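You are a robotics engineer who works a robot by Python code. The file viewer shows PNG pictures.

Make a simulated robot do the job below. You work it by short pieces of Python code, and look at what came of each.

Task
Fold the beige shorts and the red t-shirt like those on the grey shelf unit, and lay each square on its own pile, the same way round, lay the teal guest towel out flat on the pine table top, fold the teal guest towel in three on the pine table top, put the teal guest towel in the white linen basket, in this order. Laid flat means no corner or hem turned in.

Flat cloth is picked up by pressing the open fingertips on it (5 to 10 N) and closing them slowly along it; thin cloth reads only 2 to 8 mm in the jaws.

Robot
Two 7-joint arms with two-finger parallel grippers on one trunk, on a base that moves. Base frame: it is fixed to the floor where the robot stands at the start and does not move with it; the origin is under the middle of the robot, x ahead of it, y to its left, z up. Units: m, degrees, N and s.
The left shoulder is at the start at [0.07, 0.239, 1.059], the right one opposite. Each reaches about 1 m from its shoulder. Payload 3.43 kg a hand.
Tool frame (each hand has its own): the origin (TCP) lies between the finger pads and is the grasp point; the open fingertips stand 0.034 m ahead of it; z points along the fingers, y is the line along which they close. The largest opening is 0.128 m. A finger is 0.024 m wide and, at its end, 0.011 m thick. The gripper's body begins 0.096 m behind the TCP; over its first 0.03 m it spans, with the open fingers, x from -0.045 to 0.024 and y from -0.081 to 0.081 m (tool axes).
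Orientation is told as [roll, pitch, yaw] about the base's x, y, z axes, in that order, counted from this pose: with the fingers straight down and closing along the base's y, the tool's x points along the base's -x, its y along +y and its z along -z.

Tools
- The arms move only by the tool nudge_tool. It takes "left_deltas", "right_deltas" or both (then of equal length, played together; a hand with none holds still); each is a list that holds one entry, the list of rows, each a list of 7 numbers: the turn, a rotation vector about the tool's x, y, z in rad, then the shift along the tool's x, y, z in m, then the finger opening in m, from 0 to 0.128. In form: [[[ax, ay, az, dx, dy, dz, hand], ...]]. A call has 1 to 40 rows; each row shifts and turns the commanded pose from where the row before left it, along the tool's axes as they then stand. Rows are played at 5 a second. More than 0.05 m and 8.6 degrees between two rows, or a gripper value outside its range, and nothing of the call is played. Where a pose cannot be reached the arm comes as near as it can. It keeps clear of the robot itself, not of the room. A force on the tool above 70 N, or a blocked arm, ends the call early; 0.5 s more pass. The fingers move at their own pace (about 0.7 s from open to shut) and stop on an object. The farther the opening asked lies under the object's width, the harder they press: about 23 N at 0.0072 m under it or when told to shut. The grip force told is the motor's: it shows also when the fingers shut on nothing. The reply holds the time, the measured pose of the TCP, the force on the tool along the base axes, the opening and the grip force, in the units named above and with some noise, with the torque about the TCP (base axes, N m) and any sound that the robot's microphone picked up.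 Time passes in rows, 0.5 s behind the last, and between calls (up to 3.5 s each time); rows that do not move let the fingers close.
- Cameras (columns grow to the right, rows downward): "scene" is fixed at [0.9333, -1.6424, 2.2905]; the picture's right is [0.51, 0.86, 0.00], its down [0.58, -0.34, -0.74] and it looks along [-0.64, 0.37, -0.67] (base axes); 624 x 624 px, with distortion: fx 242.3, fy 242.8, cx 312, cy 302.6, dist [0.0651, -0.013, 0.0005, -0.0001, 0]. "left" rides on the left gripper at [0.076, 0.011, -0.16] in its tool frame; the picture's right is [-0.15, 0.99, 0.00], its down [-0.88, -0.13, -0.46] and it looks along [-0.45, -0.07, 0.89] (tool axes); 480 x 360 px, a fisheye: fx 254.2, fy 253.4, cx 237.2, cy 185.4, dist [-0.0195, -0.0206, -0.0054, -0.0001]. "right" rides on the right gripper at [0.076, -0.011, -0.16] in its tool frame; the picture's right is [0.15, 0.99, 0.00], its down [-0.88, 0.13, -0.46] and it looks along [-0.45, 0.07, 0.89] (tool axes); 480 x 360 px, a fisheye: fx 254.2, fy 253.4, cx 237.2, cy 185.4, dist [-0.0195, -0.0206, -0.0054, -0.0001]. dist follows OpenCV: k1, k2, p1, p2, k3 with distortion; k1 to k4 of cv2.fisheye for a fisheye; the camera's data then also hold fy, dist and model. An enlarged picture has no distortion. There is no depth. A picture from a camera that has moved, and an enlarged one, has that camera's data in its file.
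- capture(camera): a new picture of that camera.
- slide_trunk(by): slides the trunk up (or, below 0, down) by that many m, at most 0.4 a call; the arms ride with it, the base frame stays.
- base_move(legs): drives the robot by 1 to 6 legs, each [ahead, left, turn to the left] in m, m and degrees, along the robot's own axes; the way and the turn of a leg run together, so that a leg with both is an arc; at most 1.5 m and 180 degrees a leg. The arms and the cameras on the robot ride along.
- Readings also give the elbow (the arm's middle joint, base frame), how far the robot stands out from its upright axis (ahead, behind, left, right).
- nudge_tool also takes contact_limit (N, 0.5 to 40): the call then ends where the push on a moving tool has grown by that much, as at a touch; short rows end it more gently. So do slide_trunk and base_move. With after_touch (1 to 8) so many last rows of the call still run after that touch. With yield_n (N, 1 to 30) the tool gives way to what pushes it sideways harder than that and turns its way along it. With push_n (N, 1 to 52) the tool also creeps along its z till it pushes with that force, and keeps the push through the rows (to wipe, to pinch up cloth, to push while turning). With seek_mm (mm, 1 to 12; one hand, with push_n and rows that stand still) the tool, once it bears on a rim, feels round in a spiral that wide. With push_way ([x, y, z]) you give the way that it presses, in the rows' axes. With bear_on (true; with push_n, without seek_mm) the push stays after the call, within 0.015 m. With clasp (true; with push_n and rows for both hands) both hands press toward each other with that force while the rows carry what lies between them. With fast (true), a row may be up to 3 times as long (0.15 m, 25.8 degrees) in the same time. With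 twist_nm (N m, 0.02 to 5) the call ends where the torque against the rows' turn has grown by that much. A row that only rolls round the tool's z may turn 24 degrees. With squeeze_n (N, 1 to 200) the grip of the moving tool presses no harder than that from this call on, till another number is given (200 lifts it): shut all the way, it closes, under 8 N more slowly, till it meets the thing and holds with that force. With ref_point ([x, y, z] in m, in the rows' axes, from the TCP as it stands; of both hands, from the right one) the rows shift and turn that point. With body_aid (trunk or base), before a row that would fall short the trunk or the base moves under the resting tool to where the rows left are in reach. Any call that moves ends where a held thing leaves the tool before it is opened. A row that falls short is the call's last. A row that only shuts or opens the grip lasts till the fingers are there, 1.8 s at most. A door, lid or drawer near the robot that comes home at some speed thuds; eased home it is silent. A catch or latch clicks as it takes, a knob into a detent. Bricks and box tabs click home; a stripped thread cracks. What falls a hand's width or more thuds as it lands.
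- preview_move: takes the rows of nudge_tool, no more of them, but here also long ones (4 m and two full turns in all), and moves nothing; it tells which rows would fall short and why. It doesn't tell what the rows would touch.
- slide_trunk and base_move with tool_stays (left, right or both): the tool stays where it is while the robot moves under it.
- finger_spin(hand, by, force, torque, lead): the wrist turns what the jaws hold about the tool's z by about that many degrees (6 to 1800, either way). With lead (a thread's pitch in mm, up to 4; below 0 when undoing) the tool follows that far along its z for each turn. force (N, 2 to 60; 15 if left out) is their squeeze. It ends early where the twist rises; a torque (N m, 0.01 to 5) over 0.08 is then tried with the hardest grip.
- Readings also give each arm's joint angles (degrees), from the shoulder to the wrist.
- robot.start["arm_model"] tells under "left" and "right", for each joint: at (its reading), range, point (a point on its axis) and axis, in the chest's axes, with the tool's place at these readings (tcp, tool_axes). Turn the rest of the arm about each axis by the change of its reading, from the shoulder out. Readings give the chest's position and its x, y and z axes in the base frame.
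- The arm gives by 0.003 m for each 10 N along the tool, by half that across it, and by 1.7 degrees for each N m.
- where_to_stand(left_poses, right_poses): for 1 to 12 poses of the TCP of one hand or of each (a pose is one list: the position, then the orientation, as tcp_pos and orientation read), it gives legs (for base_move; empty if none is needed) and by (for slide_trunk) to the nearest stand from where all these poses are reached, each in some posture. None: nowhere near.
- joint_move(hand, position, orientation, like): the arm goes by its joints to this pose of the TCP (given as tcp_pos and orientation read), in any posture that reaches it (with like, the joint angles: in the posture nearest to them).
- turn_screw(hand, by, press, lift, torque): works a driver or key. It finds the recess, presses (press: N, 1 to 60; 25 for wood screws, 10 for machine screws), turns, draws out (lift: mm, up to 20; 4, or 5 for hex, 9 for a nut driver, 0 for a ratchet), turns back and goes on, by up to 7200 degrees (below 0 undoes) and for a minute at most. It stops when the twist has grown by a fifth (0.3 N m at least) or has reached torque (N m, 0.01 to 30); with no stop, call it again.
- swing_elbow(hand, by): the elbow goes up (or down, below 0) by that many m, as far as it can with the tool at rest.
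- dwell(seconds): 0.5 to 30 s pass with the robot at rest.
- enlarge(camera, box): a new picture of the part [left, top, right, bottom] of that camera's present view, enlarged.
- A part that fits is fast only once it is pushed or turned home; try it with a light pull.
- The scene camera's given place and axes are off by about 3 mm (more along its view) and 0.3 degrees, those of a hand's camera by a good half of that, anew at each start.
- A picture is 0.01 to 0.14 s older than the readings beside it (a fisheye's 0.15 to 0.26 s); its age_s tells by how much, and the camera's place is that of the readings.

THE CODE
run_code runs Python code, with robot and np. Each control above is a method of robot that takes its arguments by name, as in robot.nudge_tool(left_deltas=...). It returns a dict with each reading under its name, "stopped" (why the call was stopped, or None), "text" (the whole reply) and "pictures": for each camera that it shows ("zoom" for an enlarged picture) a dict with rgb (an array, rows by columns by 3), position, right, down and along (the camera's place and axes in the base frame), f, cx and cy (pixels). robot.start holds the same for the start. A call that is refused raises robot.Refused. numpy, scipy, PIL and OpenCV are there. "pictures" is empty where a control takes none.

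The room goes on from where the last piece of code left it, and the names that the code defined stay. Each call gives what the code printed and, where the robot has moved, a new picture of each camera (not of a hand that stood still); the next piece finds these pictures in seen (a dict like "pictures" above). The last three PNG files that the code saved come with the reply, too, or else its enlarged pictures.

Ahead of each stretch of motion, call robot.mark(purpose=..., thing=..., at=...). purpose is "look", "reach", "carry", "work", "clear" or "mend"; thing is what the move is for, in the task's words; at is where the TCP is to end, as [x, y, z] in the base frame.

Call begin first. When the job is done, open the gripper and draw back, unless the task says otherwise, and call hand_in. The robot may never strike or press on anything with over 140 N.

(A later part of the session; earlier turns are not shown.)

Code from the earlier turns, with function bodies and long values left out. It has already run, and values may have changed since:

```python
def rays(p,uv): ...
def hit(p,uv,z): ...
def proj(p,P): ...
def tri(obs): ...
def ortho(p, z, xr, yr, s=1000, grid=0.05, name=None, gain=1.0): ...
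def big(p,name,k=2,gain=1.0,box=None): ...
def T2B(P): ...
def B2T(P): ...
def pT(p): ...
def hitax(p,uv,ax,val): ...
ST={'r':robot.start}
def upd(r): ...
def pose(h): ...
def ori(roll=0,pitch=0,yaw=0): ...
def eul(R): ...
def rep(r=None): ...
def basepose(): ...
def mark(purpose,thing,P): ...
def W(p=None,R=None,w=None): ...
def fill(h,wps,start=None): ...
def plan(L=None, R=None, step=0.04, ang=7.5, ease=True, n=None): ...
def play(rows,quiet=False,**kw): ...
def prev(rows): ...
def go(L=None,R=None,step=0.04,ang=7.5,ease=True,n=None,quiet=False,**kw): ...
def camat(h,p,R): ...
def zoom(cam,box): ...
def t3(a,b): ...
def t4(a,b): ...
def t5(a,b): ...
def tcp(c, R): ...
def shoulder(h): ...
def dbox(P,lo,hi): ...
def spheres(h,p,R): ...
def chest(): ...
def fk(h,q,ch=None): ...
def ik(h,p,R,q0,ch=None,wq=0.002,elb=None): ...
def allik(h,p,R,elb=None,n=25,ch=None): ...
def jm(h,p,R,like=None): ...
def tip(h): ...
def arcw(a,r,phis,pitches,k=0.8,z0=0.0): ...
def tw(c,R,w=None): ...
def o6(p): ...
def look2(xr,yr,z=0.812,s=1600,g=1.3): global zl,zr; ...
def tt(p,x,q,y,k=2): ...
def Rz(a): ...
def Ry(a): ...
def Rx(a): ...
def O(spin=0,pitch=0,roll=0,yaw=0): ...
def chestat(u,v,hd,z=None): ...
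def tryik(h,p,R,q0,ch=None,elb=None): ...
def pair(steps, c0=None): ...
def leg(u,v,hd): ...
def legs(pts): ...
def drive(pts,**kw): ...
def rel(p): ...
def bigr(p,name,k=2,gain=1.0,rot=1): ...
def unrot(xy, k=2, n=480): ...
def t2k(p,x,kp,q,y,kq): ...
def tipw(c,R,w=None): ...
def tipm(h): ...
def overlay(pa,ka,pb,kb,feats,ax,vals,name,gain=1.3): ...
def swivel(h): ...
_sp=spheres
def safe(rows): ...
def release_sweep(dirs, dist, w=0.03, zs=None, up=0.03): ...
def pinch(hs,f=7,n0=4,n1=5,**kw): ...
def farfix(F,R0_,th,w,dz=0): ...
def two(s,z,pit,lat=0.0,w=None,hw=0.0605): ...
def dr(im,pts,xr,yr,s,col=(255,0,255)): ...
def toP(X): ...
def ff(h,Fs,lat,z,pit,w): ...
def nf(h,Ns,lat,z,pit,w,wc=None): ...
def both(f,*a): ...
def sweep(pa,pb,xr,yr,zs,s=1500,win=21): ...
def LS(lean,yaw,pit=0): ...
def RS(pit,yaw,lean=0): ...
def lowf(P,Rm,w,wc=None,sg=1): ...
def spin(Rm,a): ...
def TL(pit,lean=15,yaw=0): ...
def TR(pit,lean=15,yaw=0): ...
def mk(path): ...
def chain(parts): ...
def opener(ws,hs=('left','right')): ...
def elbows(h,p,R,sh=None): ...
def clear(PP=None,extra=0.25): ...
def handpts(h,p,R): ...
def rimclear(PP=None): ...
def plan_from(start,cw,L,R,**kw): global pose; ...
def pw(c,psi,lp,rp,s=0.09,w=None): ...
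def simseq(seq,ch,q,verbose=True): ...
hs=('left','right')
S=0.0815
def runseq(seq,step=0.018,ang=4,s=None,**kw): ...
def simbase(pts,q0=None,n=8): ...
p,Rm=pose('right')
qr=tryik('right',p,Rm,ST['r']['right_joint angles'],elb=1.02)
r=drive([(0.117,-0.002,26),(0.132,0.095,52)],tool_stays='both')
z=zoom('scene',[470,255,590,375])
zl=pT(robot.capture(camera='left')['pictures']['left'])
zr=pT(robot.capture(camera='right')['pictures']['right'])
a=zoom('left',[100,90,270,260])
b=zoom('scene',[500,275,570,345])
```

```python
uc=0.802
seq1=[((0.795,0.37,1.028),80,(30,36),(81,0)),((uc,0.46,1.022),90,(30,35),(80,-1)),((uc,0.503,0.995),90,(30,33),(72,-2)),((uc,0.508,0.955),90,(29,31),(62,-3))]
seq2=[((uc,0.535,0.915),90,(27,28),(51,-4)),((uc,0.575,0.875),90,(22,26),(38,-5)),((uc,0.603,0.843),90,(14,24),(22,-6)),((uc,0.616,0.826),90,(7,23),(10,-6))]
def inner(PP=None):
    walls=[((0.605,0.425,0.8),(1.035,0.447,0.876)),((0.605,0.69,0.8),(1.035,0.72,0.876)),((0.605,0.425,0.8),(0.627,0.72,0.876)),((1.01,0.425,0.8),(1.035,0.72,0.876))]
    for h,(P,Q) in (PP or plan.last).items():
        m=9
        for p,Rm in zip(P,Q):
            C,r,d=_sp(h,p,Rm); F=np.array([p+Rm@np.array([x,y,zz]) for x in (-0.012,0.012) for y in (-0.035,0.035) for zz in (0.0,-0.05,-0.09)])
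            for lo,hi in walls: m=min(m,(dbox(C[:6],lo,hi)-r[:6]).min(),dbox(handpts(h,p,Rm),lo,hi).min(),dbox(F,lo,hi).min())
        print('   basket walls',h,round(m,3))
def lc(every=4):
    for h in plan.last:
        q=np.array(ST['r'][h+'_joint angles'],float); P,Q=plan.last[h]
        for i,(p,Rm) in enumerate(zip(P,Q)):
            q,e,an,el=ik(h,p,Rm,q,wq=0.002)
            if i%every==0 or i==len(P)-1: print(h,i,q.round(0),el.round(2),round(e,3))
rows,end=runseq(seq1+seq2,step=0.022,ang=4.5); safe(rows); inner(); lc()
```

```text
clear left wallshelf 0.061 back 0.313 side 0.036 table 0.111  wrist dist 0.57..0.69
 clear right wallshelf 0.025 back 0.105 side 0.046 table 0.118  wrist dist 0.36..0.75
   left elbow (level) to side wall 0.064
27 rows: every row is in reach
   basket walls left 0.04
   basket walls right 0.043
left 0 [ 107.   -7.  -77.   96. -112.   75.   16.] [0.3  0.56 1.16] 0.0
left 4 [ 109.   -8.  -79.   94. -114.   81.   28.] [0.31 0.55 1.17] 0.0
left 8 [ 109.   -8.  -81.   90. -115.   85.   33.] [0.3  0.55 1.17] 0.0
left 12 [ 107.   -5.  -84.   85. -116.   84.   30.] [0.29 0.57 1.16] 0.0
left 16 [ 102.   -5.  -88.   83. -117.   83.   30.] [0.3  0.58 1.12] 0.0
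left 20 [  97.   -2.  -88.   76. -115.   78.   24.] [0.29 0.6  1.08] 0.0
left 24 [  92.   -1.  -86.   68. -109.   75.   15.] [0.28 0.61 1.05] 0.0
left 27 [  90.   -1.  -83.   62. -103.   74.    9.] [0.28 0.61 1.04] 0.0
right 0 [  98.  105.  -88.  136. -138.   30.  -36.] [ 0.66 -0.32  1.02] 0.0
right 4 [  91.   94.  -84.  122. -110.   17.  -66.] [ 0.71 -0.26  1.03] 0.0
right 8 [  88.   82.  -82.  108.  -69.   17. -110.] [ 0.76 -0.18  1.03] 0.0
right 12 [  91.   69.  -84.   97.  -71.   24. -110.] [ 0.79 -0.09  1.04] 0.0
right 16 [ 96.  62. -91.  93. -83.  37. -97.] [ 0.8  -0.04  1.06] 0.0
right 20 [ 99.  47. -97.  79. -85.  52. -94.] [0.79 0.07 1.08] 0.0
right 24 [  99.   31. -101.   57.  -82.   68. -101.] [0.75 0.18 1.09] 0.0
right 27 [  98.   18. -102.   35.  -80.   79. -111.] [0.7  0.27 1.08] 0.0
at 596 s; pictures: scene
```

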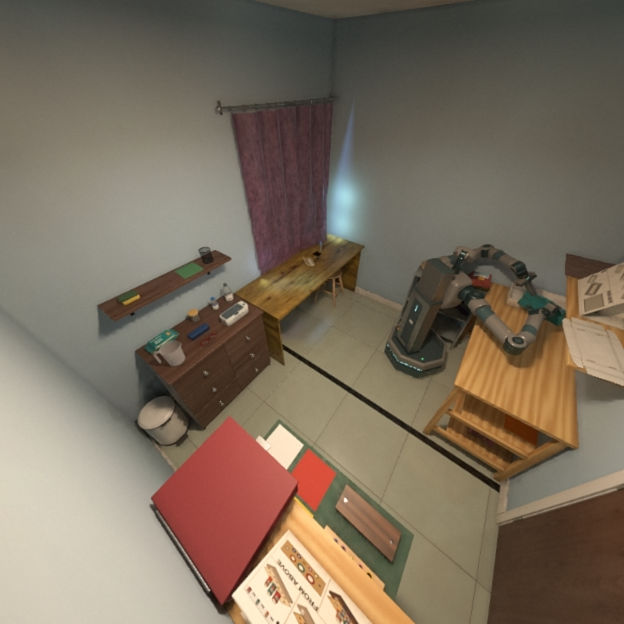

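```python
rows,end=runseq(seq1,step=0.02,ang=4)
if safe(rows):
    mark('carry','teal guest towel',end); play(rows)
    z=zoom('scene',[500,270,580,350]); big(z,'a.png',1.3,1.2)
    zl=pT(robot.capture(camera='left')['pictures']['left']); zr=pT(robot.capture(camera='right')['pictures']['right'])
    big(zl,'b.png',2,1.3); big(zr,'c.png',2,1.4)
```

```text
clear left wallshelf 0.061 back 0.342 side 0.193 table 0.195  wrist dist 0.57..0.61
 clear right wallshelf 0.035 back 0.105 side 0.288 table 0.136  wrist dist 0.36..0.57
   left elbow (level) to side wall 0.096
17 rows: every row is in reach
  >> left joints allow a turn about the tool's z of: [210.0, -170.0] | right joints allow a turn about the tool's z of: [320.0, -70.0] | stops so far: 1
t 599.5 stopped: None
  left P [0.7032 0.4939 0.9804] rpy [-32.9  26.8 163.4] F [ 2.9  1.6 -2. ] w 0.0077 gf 15.8 elb [0.29 0.58 1.13] q [103.7, -5.3, -86.7, 84.9, -117.3, 83.7, 31.2]
  right P [0.8824 0.4776 0.9709] rpy [62.4 -1.1 -2.5] F [-0.8  1.7  0.7] w 0.0073 gf 19.0 elb [ 0.79 -0.06  1.05] q [93.7, 65.5, -87.1, 95.3, -80.9, 33.9, -99.3]
at 601 s; pictures: scene, right, left, a.png, b.png, c.png
```

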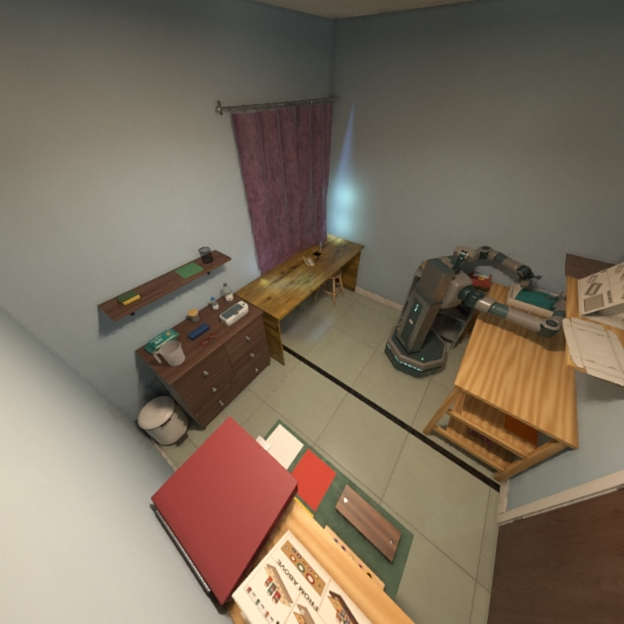

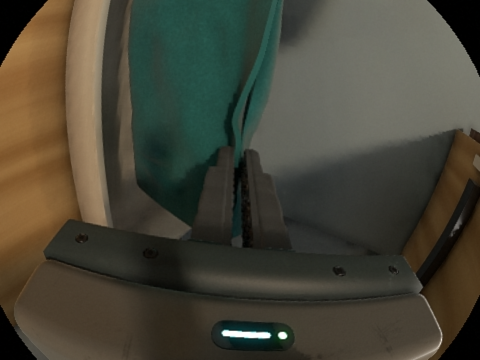

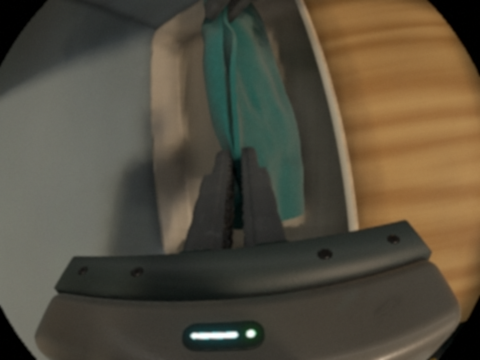

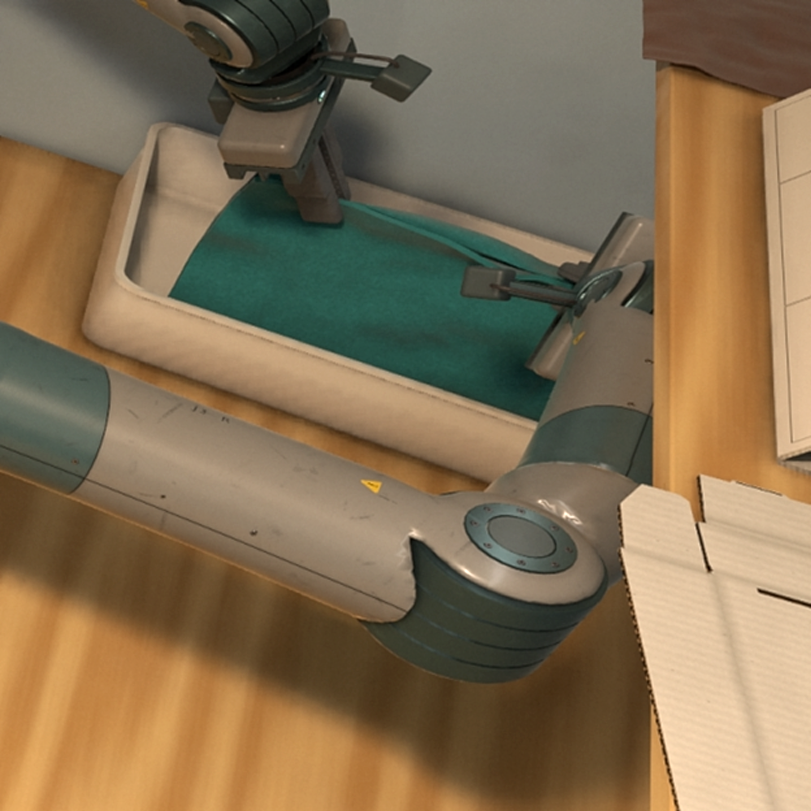

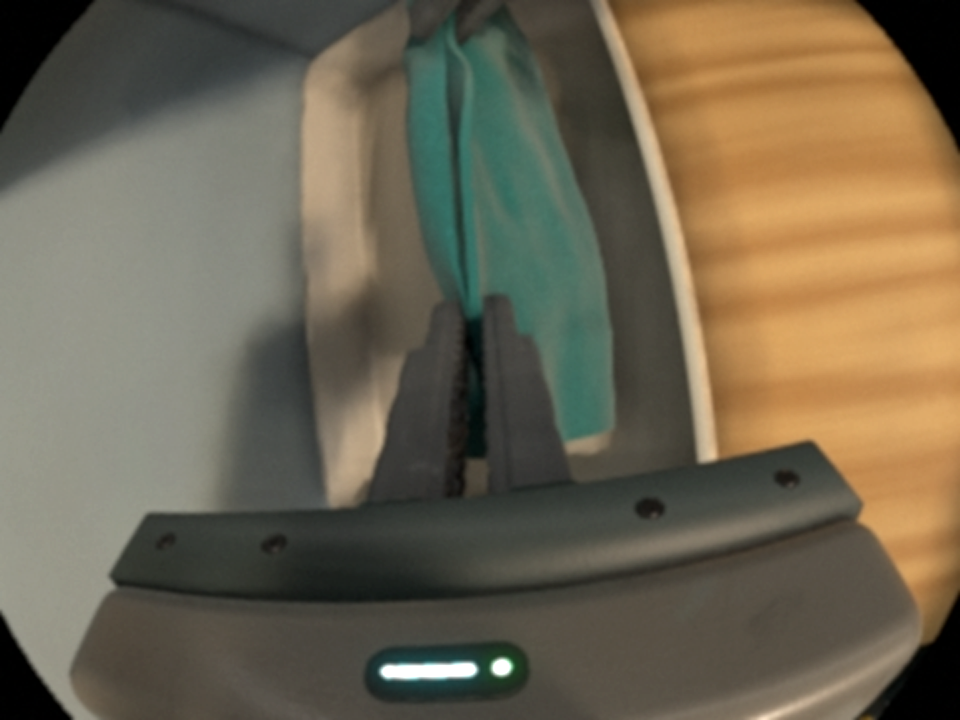

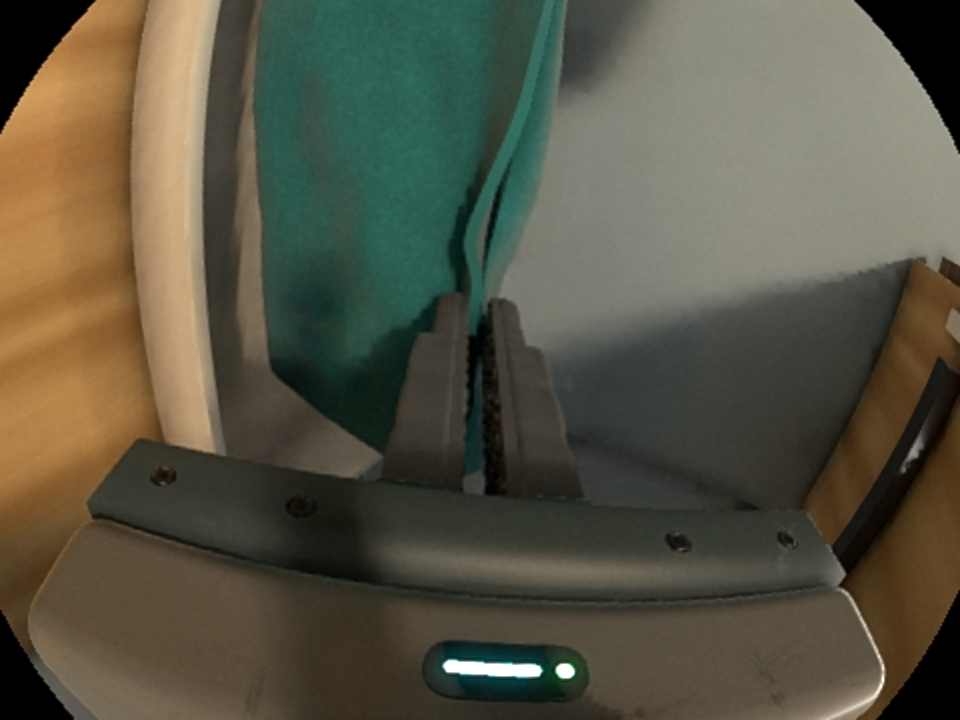

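```python
for zz in (0.82,0.83,0.84): print(zz,hit(zl,[(613/2,430/2)],zz).round(3),hit(zr,[(272/2,371/2)],zz).round(3))
seq2=[((uc,0.530,0.918),90,(27,28),(52,-4)),((uc,0.570,0.880),90,(23,26),(39,-5)),((uc,0.600,0.848),90,(15,24),(24,-6)),((uc,0.614,0.830),90,(8,23),(12,-6))]
rows,end=runseq(seq2,step=0.013,ang=3.6); print(safe(rows)); inner(); lc()
```

```text
0.82 [[0.66  0.499 0.82 ]] [[0.964 0.514 0.82 ]]
0.83 [[0.661 0.496 0.83 ]] [[0.956 0.506 0.83 ]]
0.84 [[0.662 0.493 0.84 ]] [[0.948 0.497 0.84 ]]
 clear left wallshelf 0.069 back 0.313 side 0.040 table 0.113  wrist dist 0.61..0.69
 clear right wallshelf 0.023 back 0.109 side 0.053 table 0.120  wrist dist 0.57..0.74
   left elbow (level) to side wall 0.063
17 rows: every row is in reach
True
   basket walls left 0.043
   basket walls right 0.045
left 0 [ 103.   -5.  -87.   85. -117.   83.   31.] [0.3  0.58 1.13] 0.0
left 4 [ 101.   -5.  -88.   82. -117.   82.   29.] [0.3  0.58 1.11] 0.0
left 8 [  97.   -3.  -89.   78. -115.   79.   25.] [0.29 0.6  1.09] 0.0
left 12 [  94.   -1.  -87.   71. -111.   76.   18.] [0.28 0.61 1.06] 0.0
left 16 [  91.   -1.  -84.   64. -105.   75.   11.] [0.28 0.61 1.04] 0.0
left 17 [  91.   -1.  -83.   63. -104.   75.   10.] [0.28 0.61 1.04] 0.0
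right 0 [ 94.  65. -87.  95. -81.  34. -99.] [ 0.79 -0.06  1.04] 0.0
right 4 [ 96.  59. -91.  90. -86.  42. -94.] [ 0.8  -0.01  1.06] 0.0
right 8 [ 98.  49. -94.  81. -87.  52. -94.] [0.79 0.06 1.07] 0.0
right 12 [ 99.  37. -98.  66. -85.  63. -97.] [0.77 0.14 1.08] 0.0
right 16 [  98.   23. -100.   45.  -82.   76. -106.] [0.73 0.24 1.08] 0.0
right 17 [  98.   21. -100.   41.  -82.   78. -108.] [0.72 0.25 1.08] 0.0
at 601 s; pictures: scene
```

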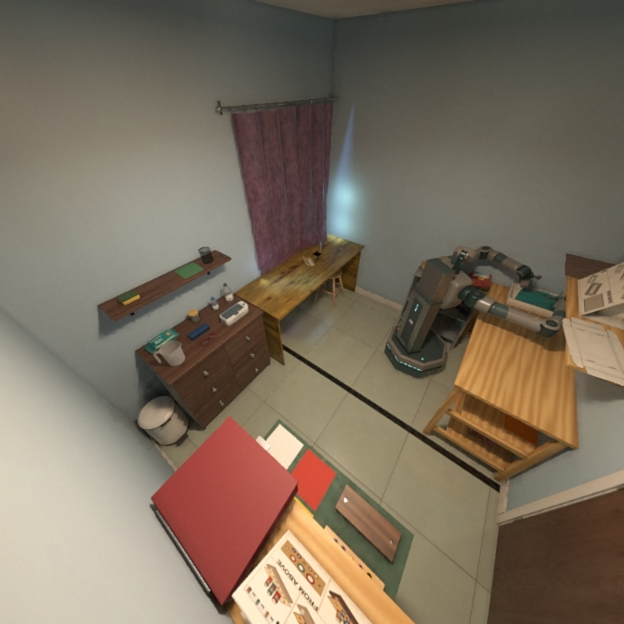

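```python
seq2=[((uc,0.506,0.936),90,(28,30),(58,-3)),((uc,0.530,0.912),90,(26,28),(51,-4)),((uc,0.568,0.878),90,(22,26),(39,-5)),((uc,0.599,0.847),90,(15,24),(24,-6)),((uc,0.615,0.829),90,(8,23),(12,-6))]
rows,end=runseq(seq2,step=0.013,ang=3.6)
if safe(rows):
    inner()
    mark('carry','teal guest towel',end); play(rows)
    z=zoom('scene',[500,270,580,350]); big(z,'a.png',1.3,1.2)
    look2((0.58,1.06),(0.40,0.74),z=0.82,s=1600,g=1.5)
```

```text
clear left wallshelf 0.069 back 0.313 side 0.039 table 0.112  wrist dist 0.61..0.69
 clear right wallshelf 0.024 back 0.109 side 0.052 table 0.119  wrist dist 0.57..0.74
   left elbow (level) to side wall 0.062
17 rows: every row is in reach
   basket walls left 0.042
   basket walls right 0.044
  >> left joints allow a turn about the tool's z of: [180.0, -180.0] | right joints allow a turn about the tool's z of: [280.0, -60.0] | stops so far: 1
t 604.7 stopped: None
  left P [0.7069 0.6104 0.8601] rpy [ -8.8  22.9 177.1] F [3.7 0.8 0.6] w 0.0076 gf 15.5 elb [0.28 0.61 1.04] q [91.1, -0.6, -83.8, 63.9, -104.7, 74.8, 12.0]
  right P [0.8805 0.6078 0.8615] rpy [11.8 -5.6 -1.3] F [-2.3 -0.2  0.7] w 0.0072 gf 19.5 elb [0.72 0.25 1.09] q [98.1, 22.1, -100.3, 42.0, -81.6, 77.7, -107.4]
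at 605 s; pictures: scene, right, left, a.png, o1.png, o2.png
```

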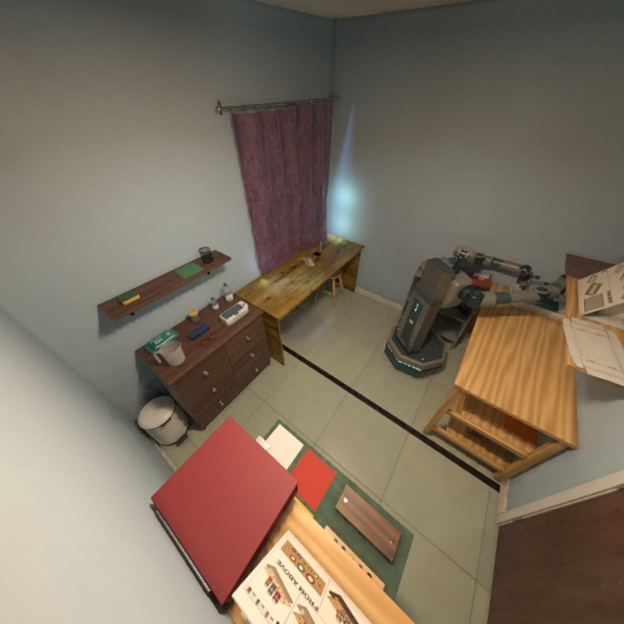

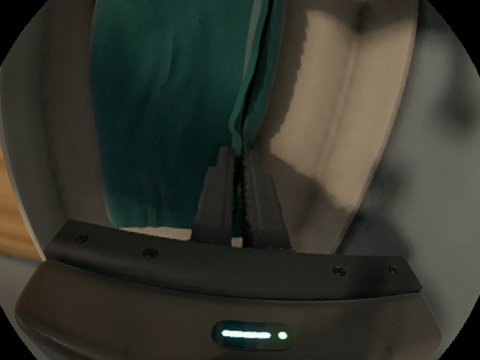

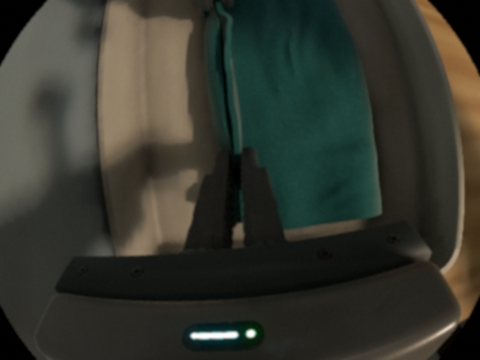

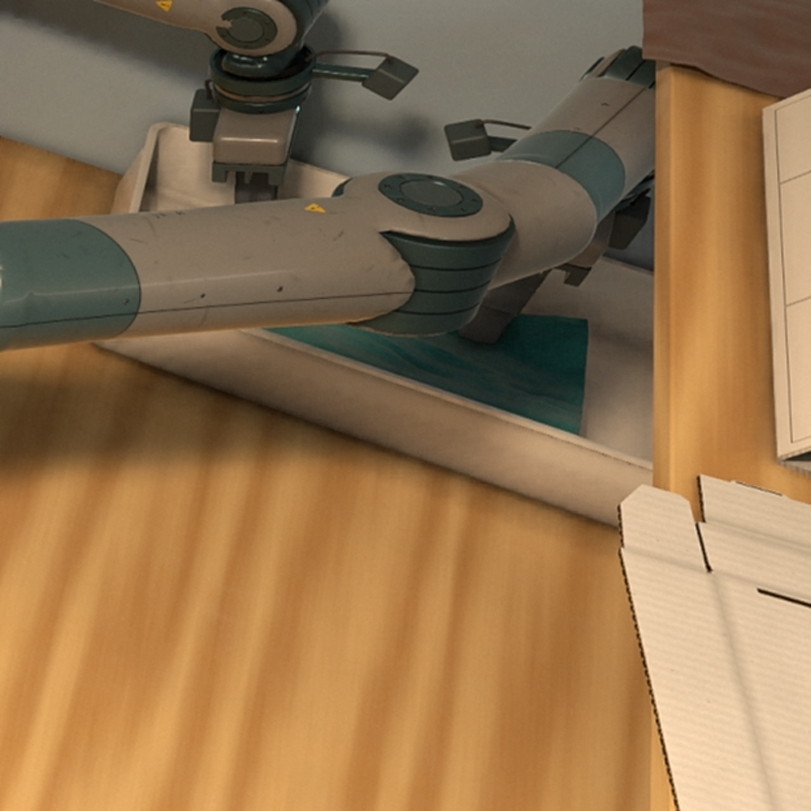

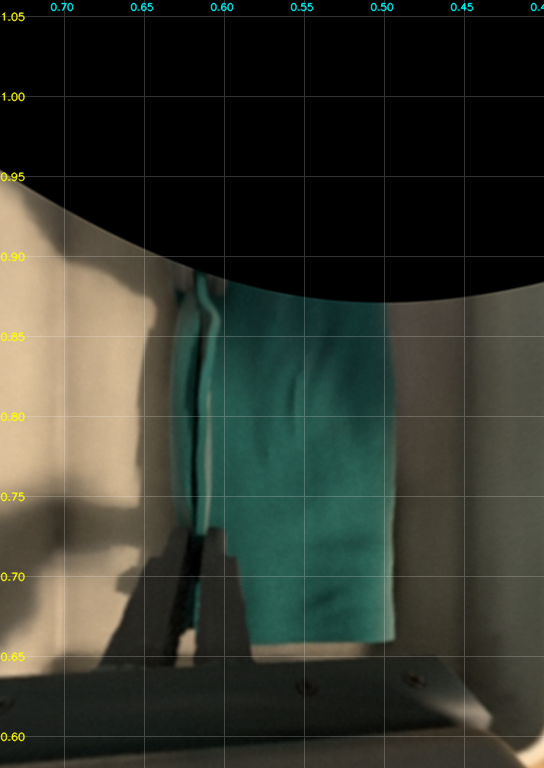

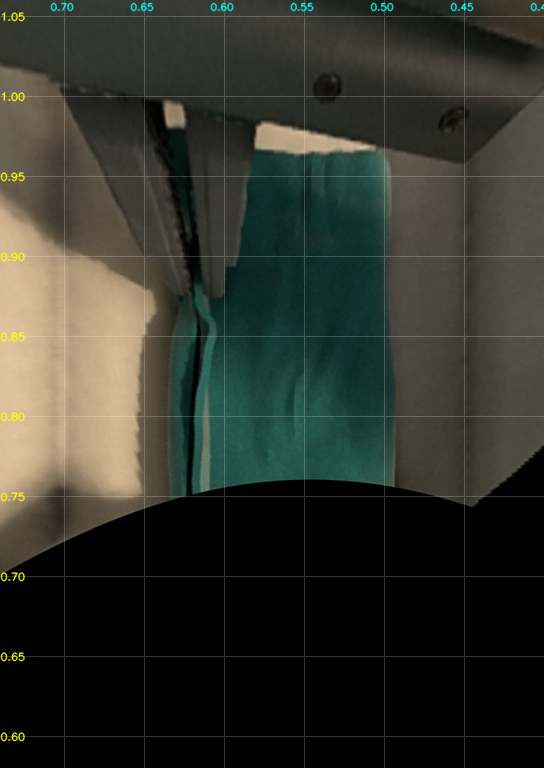

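```python
def wseq(seq):
    ww=[pw(c,psi,lp,rp,s=S,w=w) for c,psi,lp,rp,w in seq]; return [x[0] for x in ww],[x[1] for x in ww]
La,Ra=wseq([((uc,0.621,0.824),90,(6,23),(12,-7),0.0)])
ra=plan(La,Ra,n=2,ease=False)
Lb,Rb=wseq([((uc,0.641,0.827),90,(7,23),(14,-8),0.040)])
rb=plan_from({'left':La[0][:2],'right':Ra[0][:2]},{'left':0.008,'right':0.008},Lb,Rb,n=4,ease=False)
for h in hs:   # the fingers answer sooner than the arm: open one row later
    wv=[0.0,0.014,0.024,0.033]
    for r_,w_ in zip(rb[h],wv): r_[6]=w_
PPb=plan.last
Lc,Rc=wseq([((uc,0.646,0.838),90,(9,23),(17,-8),0.042),((uc,0.638,0.862),90,(15,25),(30,-6),0.042),((uc,0.615,0.893),90,(22,27),(44,-4),0.042)])
rc=plan_from({'left':Lb[0][:2],'right':Rb[0][:2]},{'left':0.04,'right':0.04},Lc,Rc,step=0.012,ang=4)
print(clear(PPb)); inner(PPb)
rows=chain([ra,rb,opener([0.04,0.04]),rc])
ok=safe(rows); inner(); print(ok)
```

```text
clear left wallshelf 0.123 back 0.313 side 0.011 table 0.110  wrist dist 0.69..0.70
 clear right wallshelf 0.031 back 0.123 side 0.032 table 0.117  wrist dist 0.74..0.75
   left elbow (level) to side wall 0.060
True
   basket walls left 0.018
   basket walls right 0.023
 clear left wallshelf 0.093 back 0.313 side 0.010 table 0.112  wrist dist 0.66..0.70
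 clear right wallshelf 0.011 back 0.114 side 0.032 table 0.117  wrist dist 0.65..0.75
   left elbow (level) to side wall 0.056
17 rows: every row is in reach
   basket walls left 0.014
   basket walls right 0.021
True
at 605 s; pictures: scene
```

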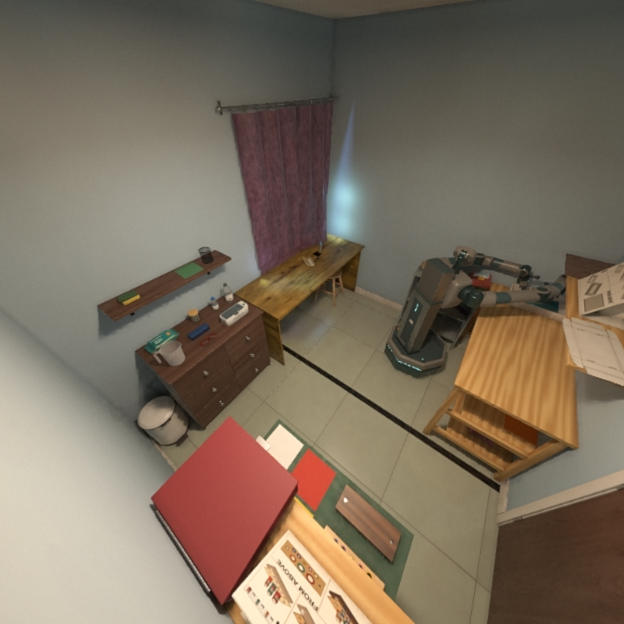

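```python
La,Ra=wseq([((uc,0.621,0.824),90,(9,23),(13,-7),0.0)])
ra=plan(La,Ra,n=2,ease=False)
Lb,Rb=wseq([((uc,0.640,0.827),90,(12,23),(15,-8),0.039)])
rb=plan_from({'left':La[0][:2],'right':Ra[0][:2]},{'left':0.008,'right':0.008},Lb,Rb,n=4,ease=False)
for h in hs:
    for r_,w_ in zip(rb[h],[0.0,0.014,0.024,0.033]): r_[6]=w_
PPb=plan.last
Lc,Rc=wseq([((uc,0.645,0.838),90,(14,23),(21,-8),0.040),((uc,0.637,0.862),90,(18,25),(36,-6),0.040),((uc,0.612,0.892),90,(22,27),(48,-4),0.040)])
rc=plan_from({'left':Lb[0][:2],'right':Rb[0][:2]},{'left':0.039,'right':0.039},Lc,Rc,step=0.012,ang=4.5)
ok=clear(PPb); inner(PPb)
rows=chain([ra,rb,opener([0.039,0.039]),rc])
ok=safe(rows) and ok; inner()
if ok:
    mark('clear','teal guest towel',Lc[-1][0]); play(rows)
    z=zoom('scene',[500,270,580,350]); big(z,'a.png',1.3,1.2)
    look2((0.58,1.06),(0.40,0.74),z=0.82,s=1600,g=1.5)
```

```text
clear left wallshelf 0.125 back 0.313 side 0.024 table 0.105  wrist dist 0.69..0.69
 clear right wallshelf 0.032 back 0.123 side 0.035 table 0.116  wrist dist 0.74..0.74
   left elbow (level) to side wall 0.060
   basket walls left 0.021
   basket walls right 0.024
 clear left wallshelf 0.094 back 0.313 side 0.023 table 0.105  wrist dist 0.65..0.69
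 clear right wallshelf 0.020 back 0.114 side 0.035 table 0.109  wrist dist 0.64..0.74
   left elbow (level) to side wall 0.058
17 rows: every row is in reach
   basket walls left 0.018
   basket walls right 0.024
  >> left joints allow a turn about the tool's z of: [190.0, -180.0] | right joints allow a turn about the tool's z of: [270.0, -70.0] | stops so far: 1
t 609.4 stopped: None
  left P [0.7038 0.6021 0.9197] rpy [-24.3  24.9 169.2] F [ 1.1  1.  -1.4] w 0.039 gf 0.1 elb [0.27 0.62 1.09] q [97.1, 0.3, -87.2, 74.3, -113.6, 76.6, 18.9]
  right P [0.8796 0.5894 0.9146] rpy [47.9 -3.  -3.1] F [ 1.4  1.3 -0.6] w 0.0387 gf 0.1 elb [0.79 0.08 1.06] q [95.8, 46.4, -93.1, 77.6, -85.8, 43.7, -95.0]
at 609 s; pictures: scene, right, left, a.png, o1.png, o2.png
```

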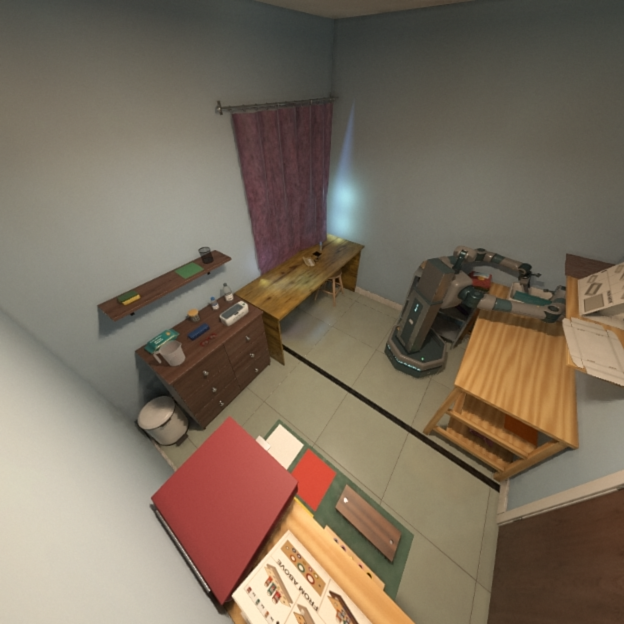

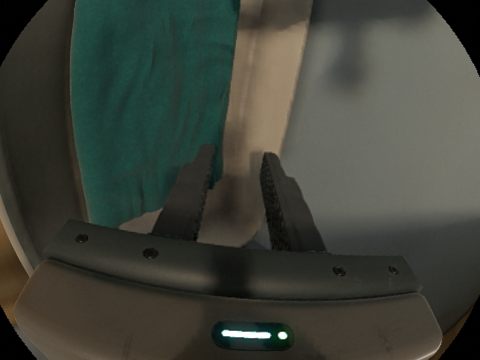

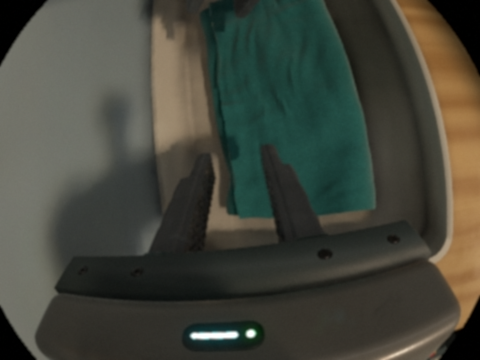

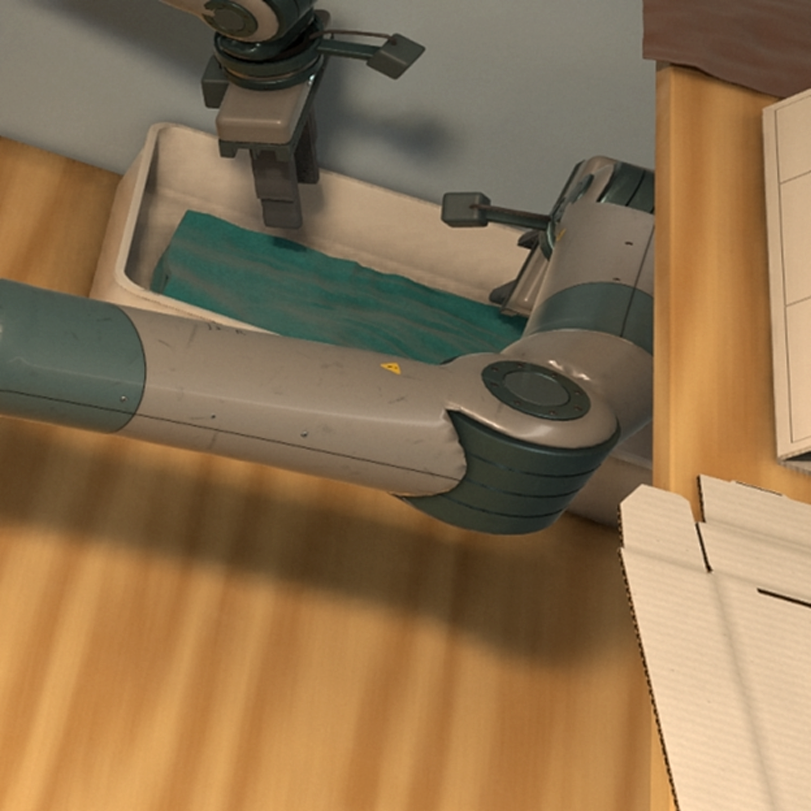

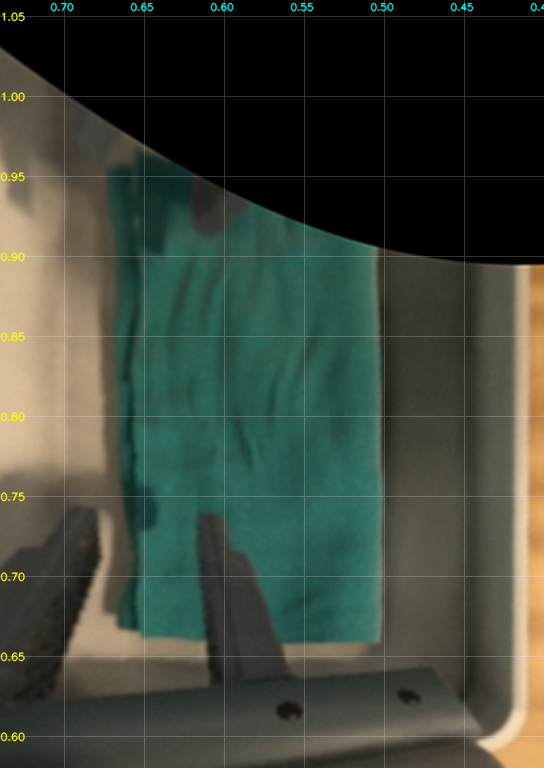

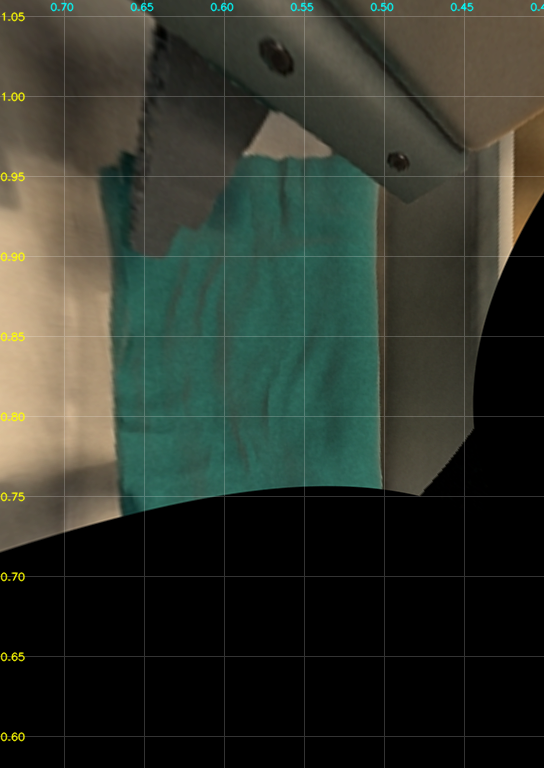

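```python
L=[tipw([0.712,0.56,0.935],TL(25,29,88),0.055),tipw([0.68,0.46,0.985],TL(28,32,78),0.075),tipw([0.65,0.39,1.0],TL(28,32,68),0.08)]
R=[tipw([0.882,0.55,0.932],TR(58,-3,89),0.055),tipw([0.868,0.43,0.972],TR(68,-2,80),0.075),tipw([0.85,0.33,0.98],TR(69,0,70),0.08)]
rows=plan(L,R,step=0.028,ang=5)
ok=safe(rows); inner(); lc()
if ok:
    mark('clear','teal guest towel',L[-1][0]); play(rows)
    z=zoom('scene',[500,270,580,350]); big(z,'a.png',1.3,1.2)
    z2=zoom('scene',[425,240,505,320]); big(z2,'b.png',1.3,1.3)
```

```text
clear left wallshelf 0.080 back 0.329 side 0.073 table 0.149  wrist dist 0.52..0.65
 clear right wallshelf 0.024 back 0.115 side 0.149 table 0.110  wrist dist 0.41..0.64
   left elbow (level) to side wall 0.059
12 rows: every row is in reach
   basket walls left 0.071
   basket walls right 0.038
left 0 [  97.    0.  -87.   74. -114.   76.   18.] [0.27 0.62 1.09] 0.0
left 4 [ 101.   -0.  -86.   85. -114.   80.   24.] [0.27 0.61 1.12] 0.0
left 8 [ 105.    0.  -82.   98. -114.   82.   27.] [0.26 0.61 1.15] 0.0
left 12 [ 106.    0.  -79.  106. -111.   82.   27.] [0.26 0.6  1.16] 0.0
right 0 [ 96.  46. -93.  77. -86.  44. -95.] [0.79 0.08 1.06] 0.0
right 4 [ 95.  62. -90.  94. -89.  34. -90.] [ 0.8  -0.03  1.05] 0.0
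right 8 [  95.   78.  -89.  114. -107.   29.  -69.] [ 0.77 -0.15  1.04] 0.0
right 12 [  96.   91.  -87.  127. -118.   33.  -55.] [ 0.72 -0.24  1.03] 0.0
  >> left joints allow a turn about the tool's z of: [200.0, -160.0] | right joints allow a turn about the tool's z of: [220.0, -110.0] | stops so far: 1
t 612.5 stopped: None
  left P [0.6278 0.3844 1.0258] rpy [-31.8  27.5 141.7] F [ 0.7  2.2 -1.2] w 0.0811 gf 0.1 elb [0.26 0.6  1.16] q [106.4, -0.1, -78.8, 105.6, -110.1, 82.1, 26.2]
  right P [0.8385 0.2997 0.9913] rpy [ 69.   -0.3 -20.2] F [ 1.8  3.7 -1.8] w 0.0798 gf 0.1 elb [ 0.72 -0.24  1.04] q [91.6, 91.8, -83.4, 127.6, -118.9, 33.1, -54.2]
at 613 s; pictures: scene, right, left, a.png, b.png
```

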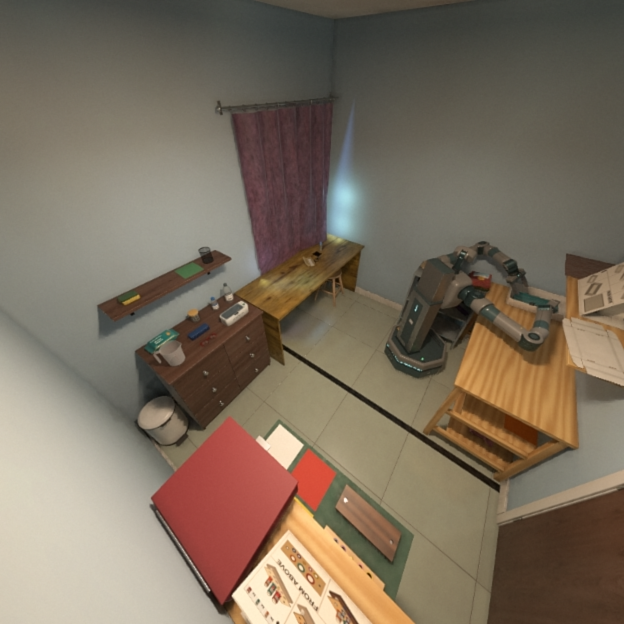

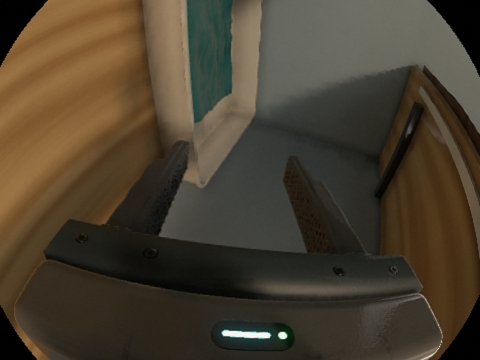

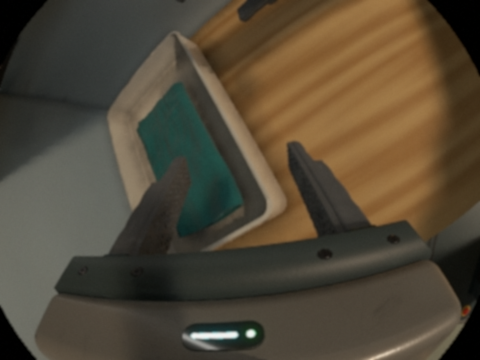

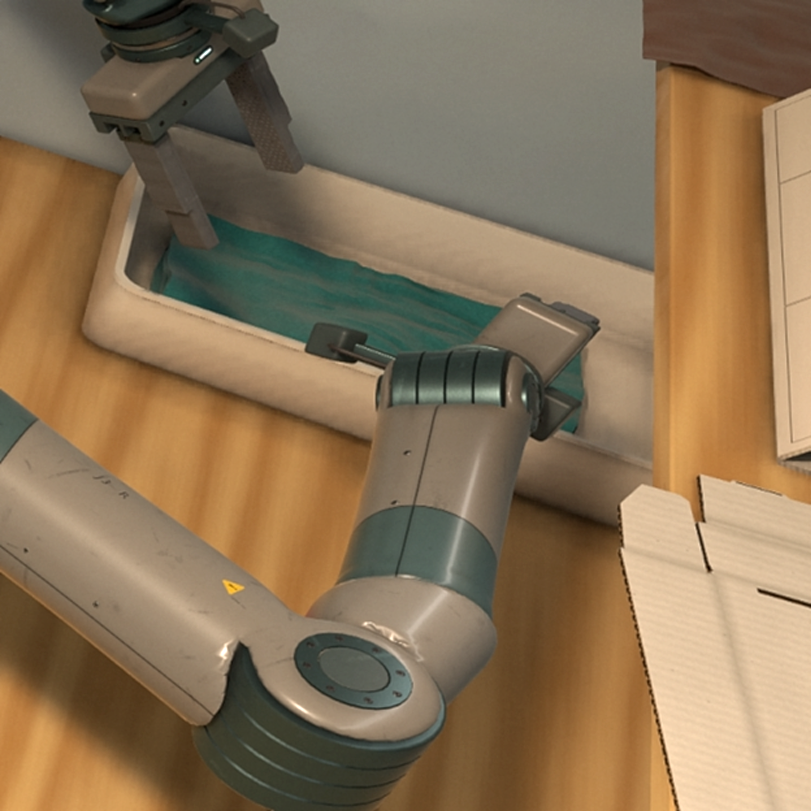

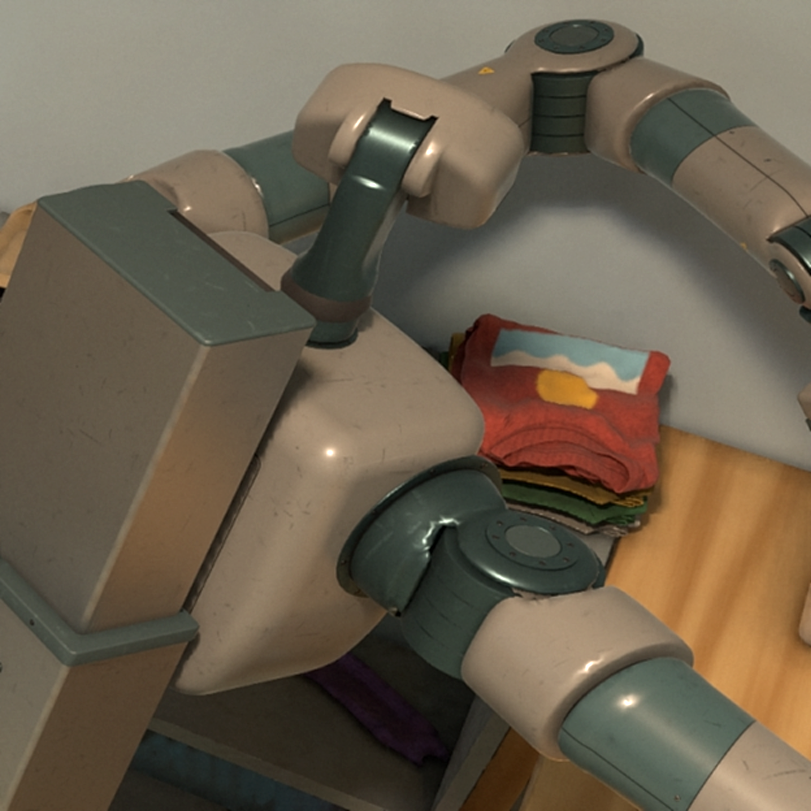

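```python
z3=zoom('scene',[400,240,460,300]); big(z3,'a.png',1.3,1.3)
a=zoom('left',[95,20,305,260]); big(a,'b.png',1.5,1.5)
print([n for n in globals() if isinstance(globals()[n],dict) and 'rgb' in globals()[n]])
print(proj(z3,[[0.0,0.58,0.92],[-0.1,0.48,0.92],[0.15,0.68,0.92],[-0.1,0.68,0.92]])*1.3)
```

```text
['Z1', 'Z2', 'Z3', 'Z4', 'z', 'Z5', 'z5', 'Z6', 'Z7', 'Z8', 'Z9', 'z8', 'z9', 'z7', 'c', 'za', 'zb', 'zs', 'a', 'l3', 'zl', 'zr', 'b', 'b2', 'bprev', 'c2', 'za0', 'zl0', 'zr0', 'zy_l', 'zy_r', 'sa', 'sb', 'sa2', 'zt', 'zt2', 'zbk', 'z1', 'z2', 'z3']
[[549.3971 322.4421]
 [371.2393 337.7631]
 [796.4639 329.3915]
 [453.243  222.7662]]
at 613 s; pictures: a.png, b.png
```

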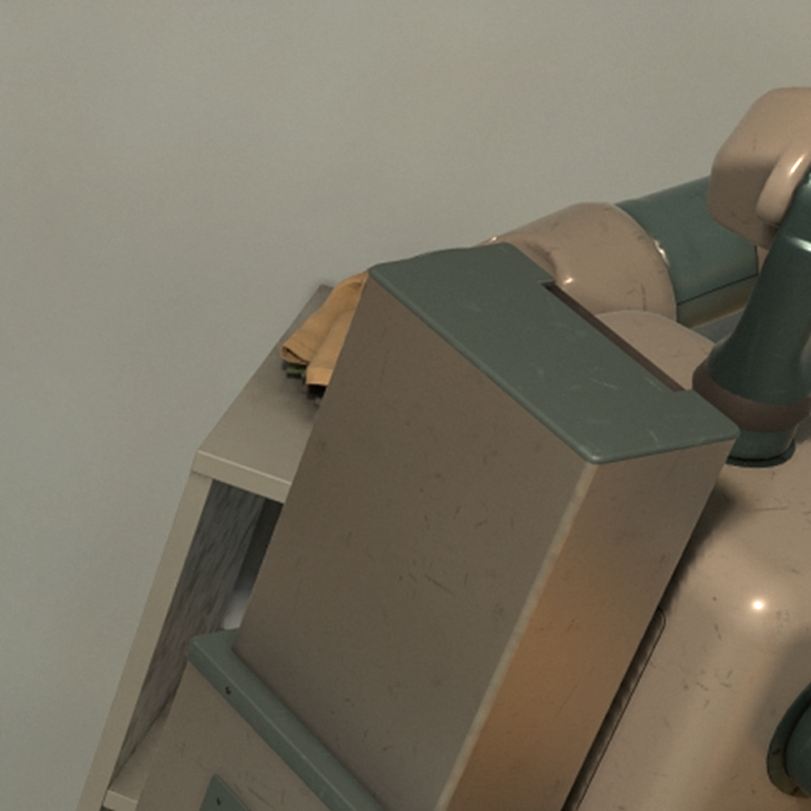

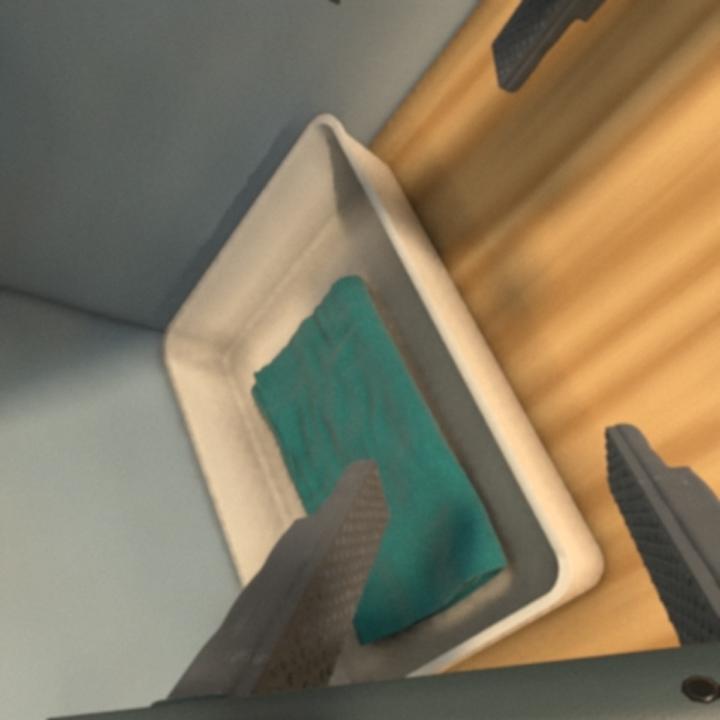

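Request:
hand_in()

```text
Handed in.
```

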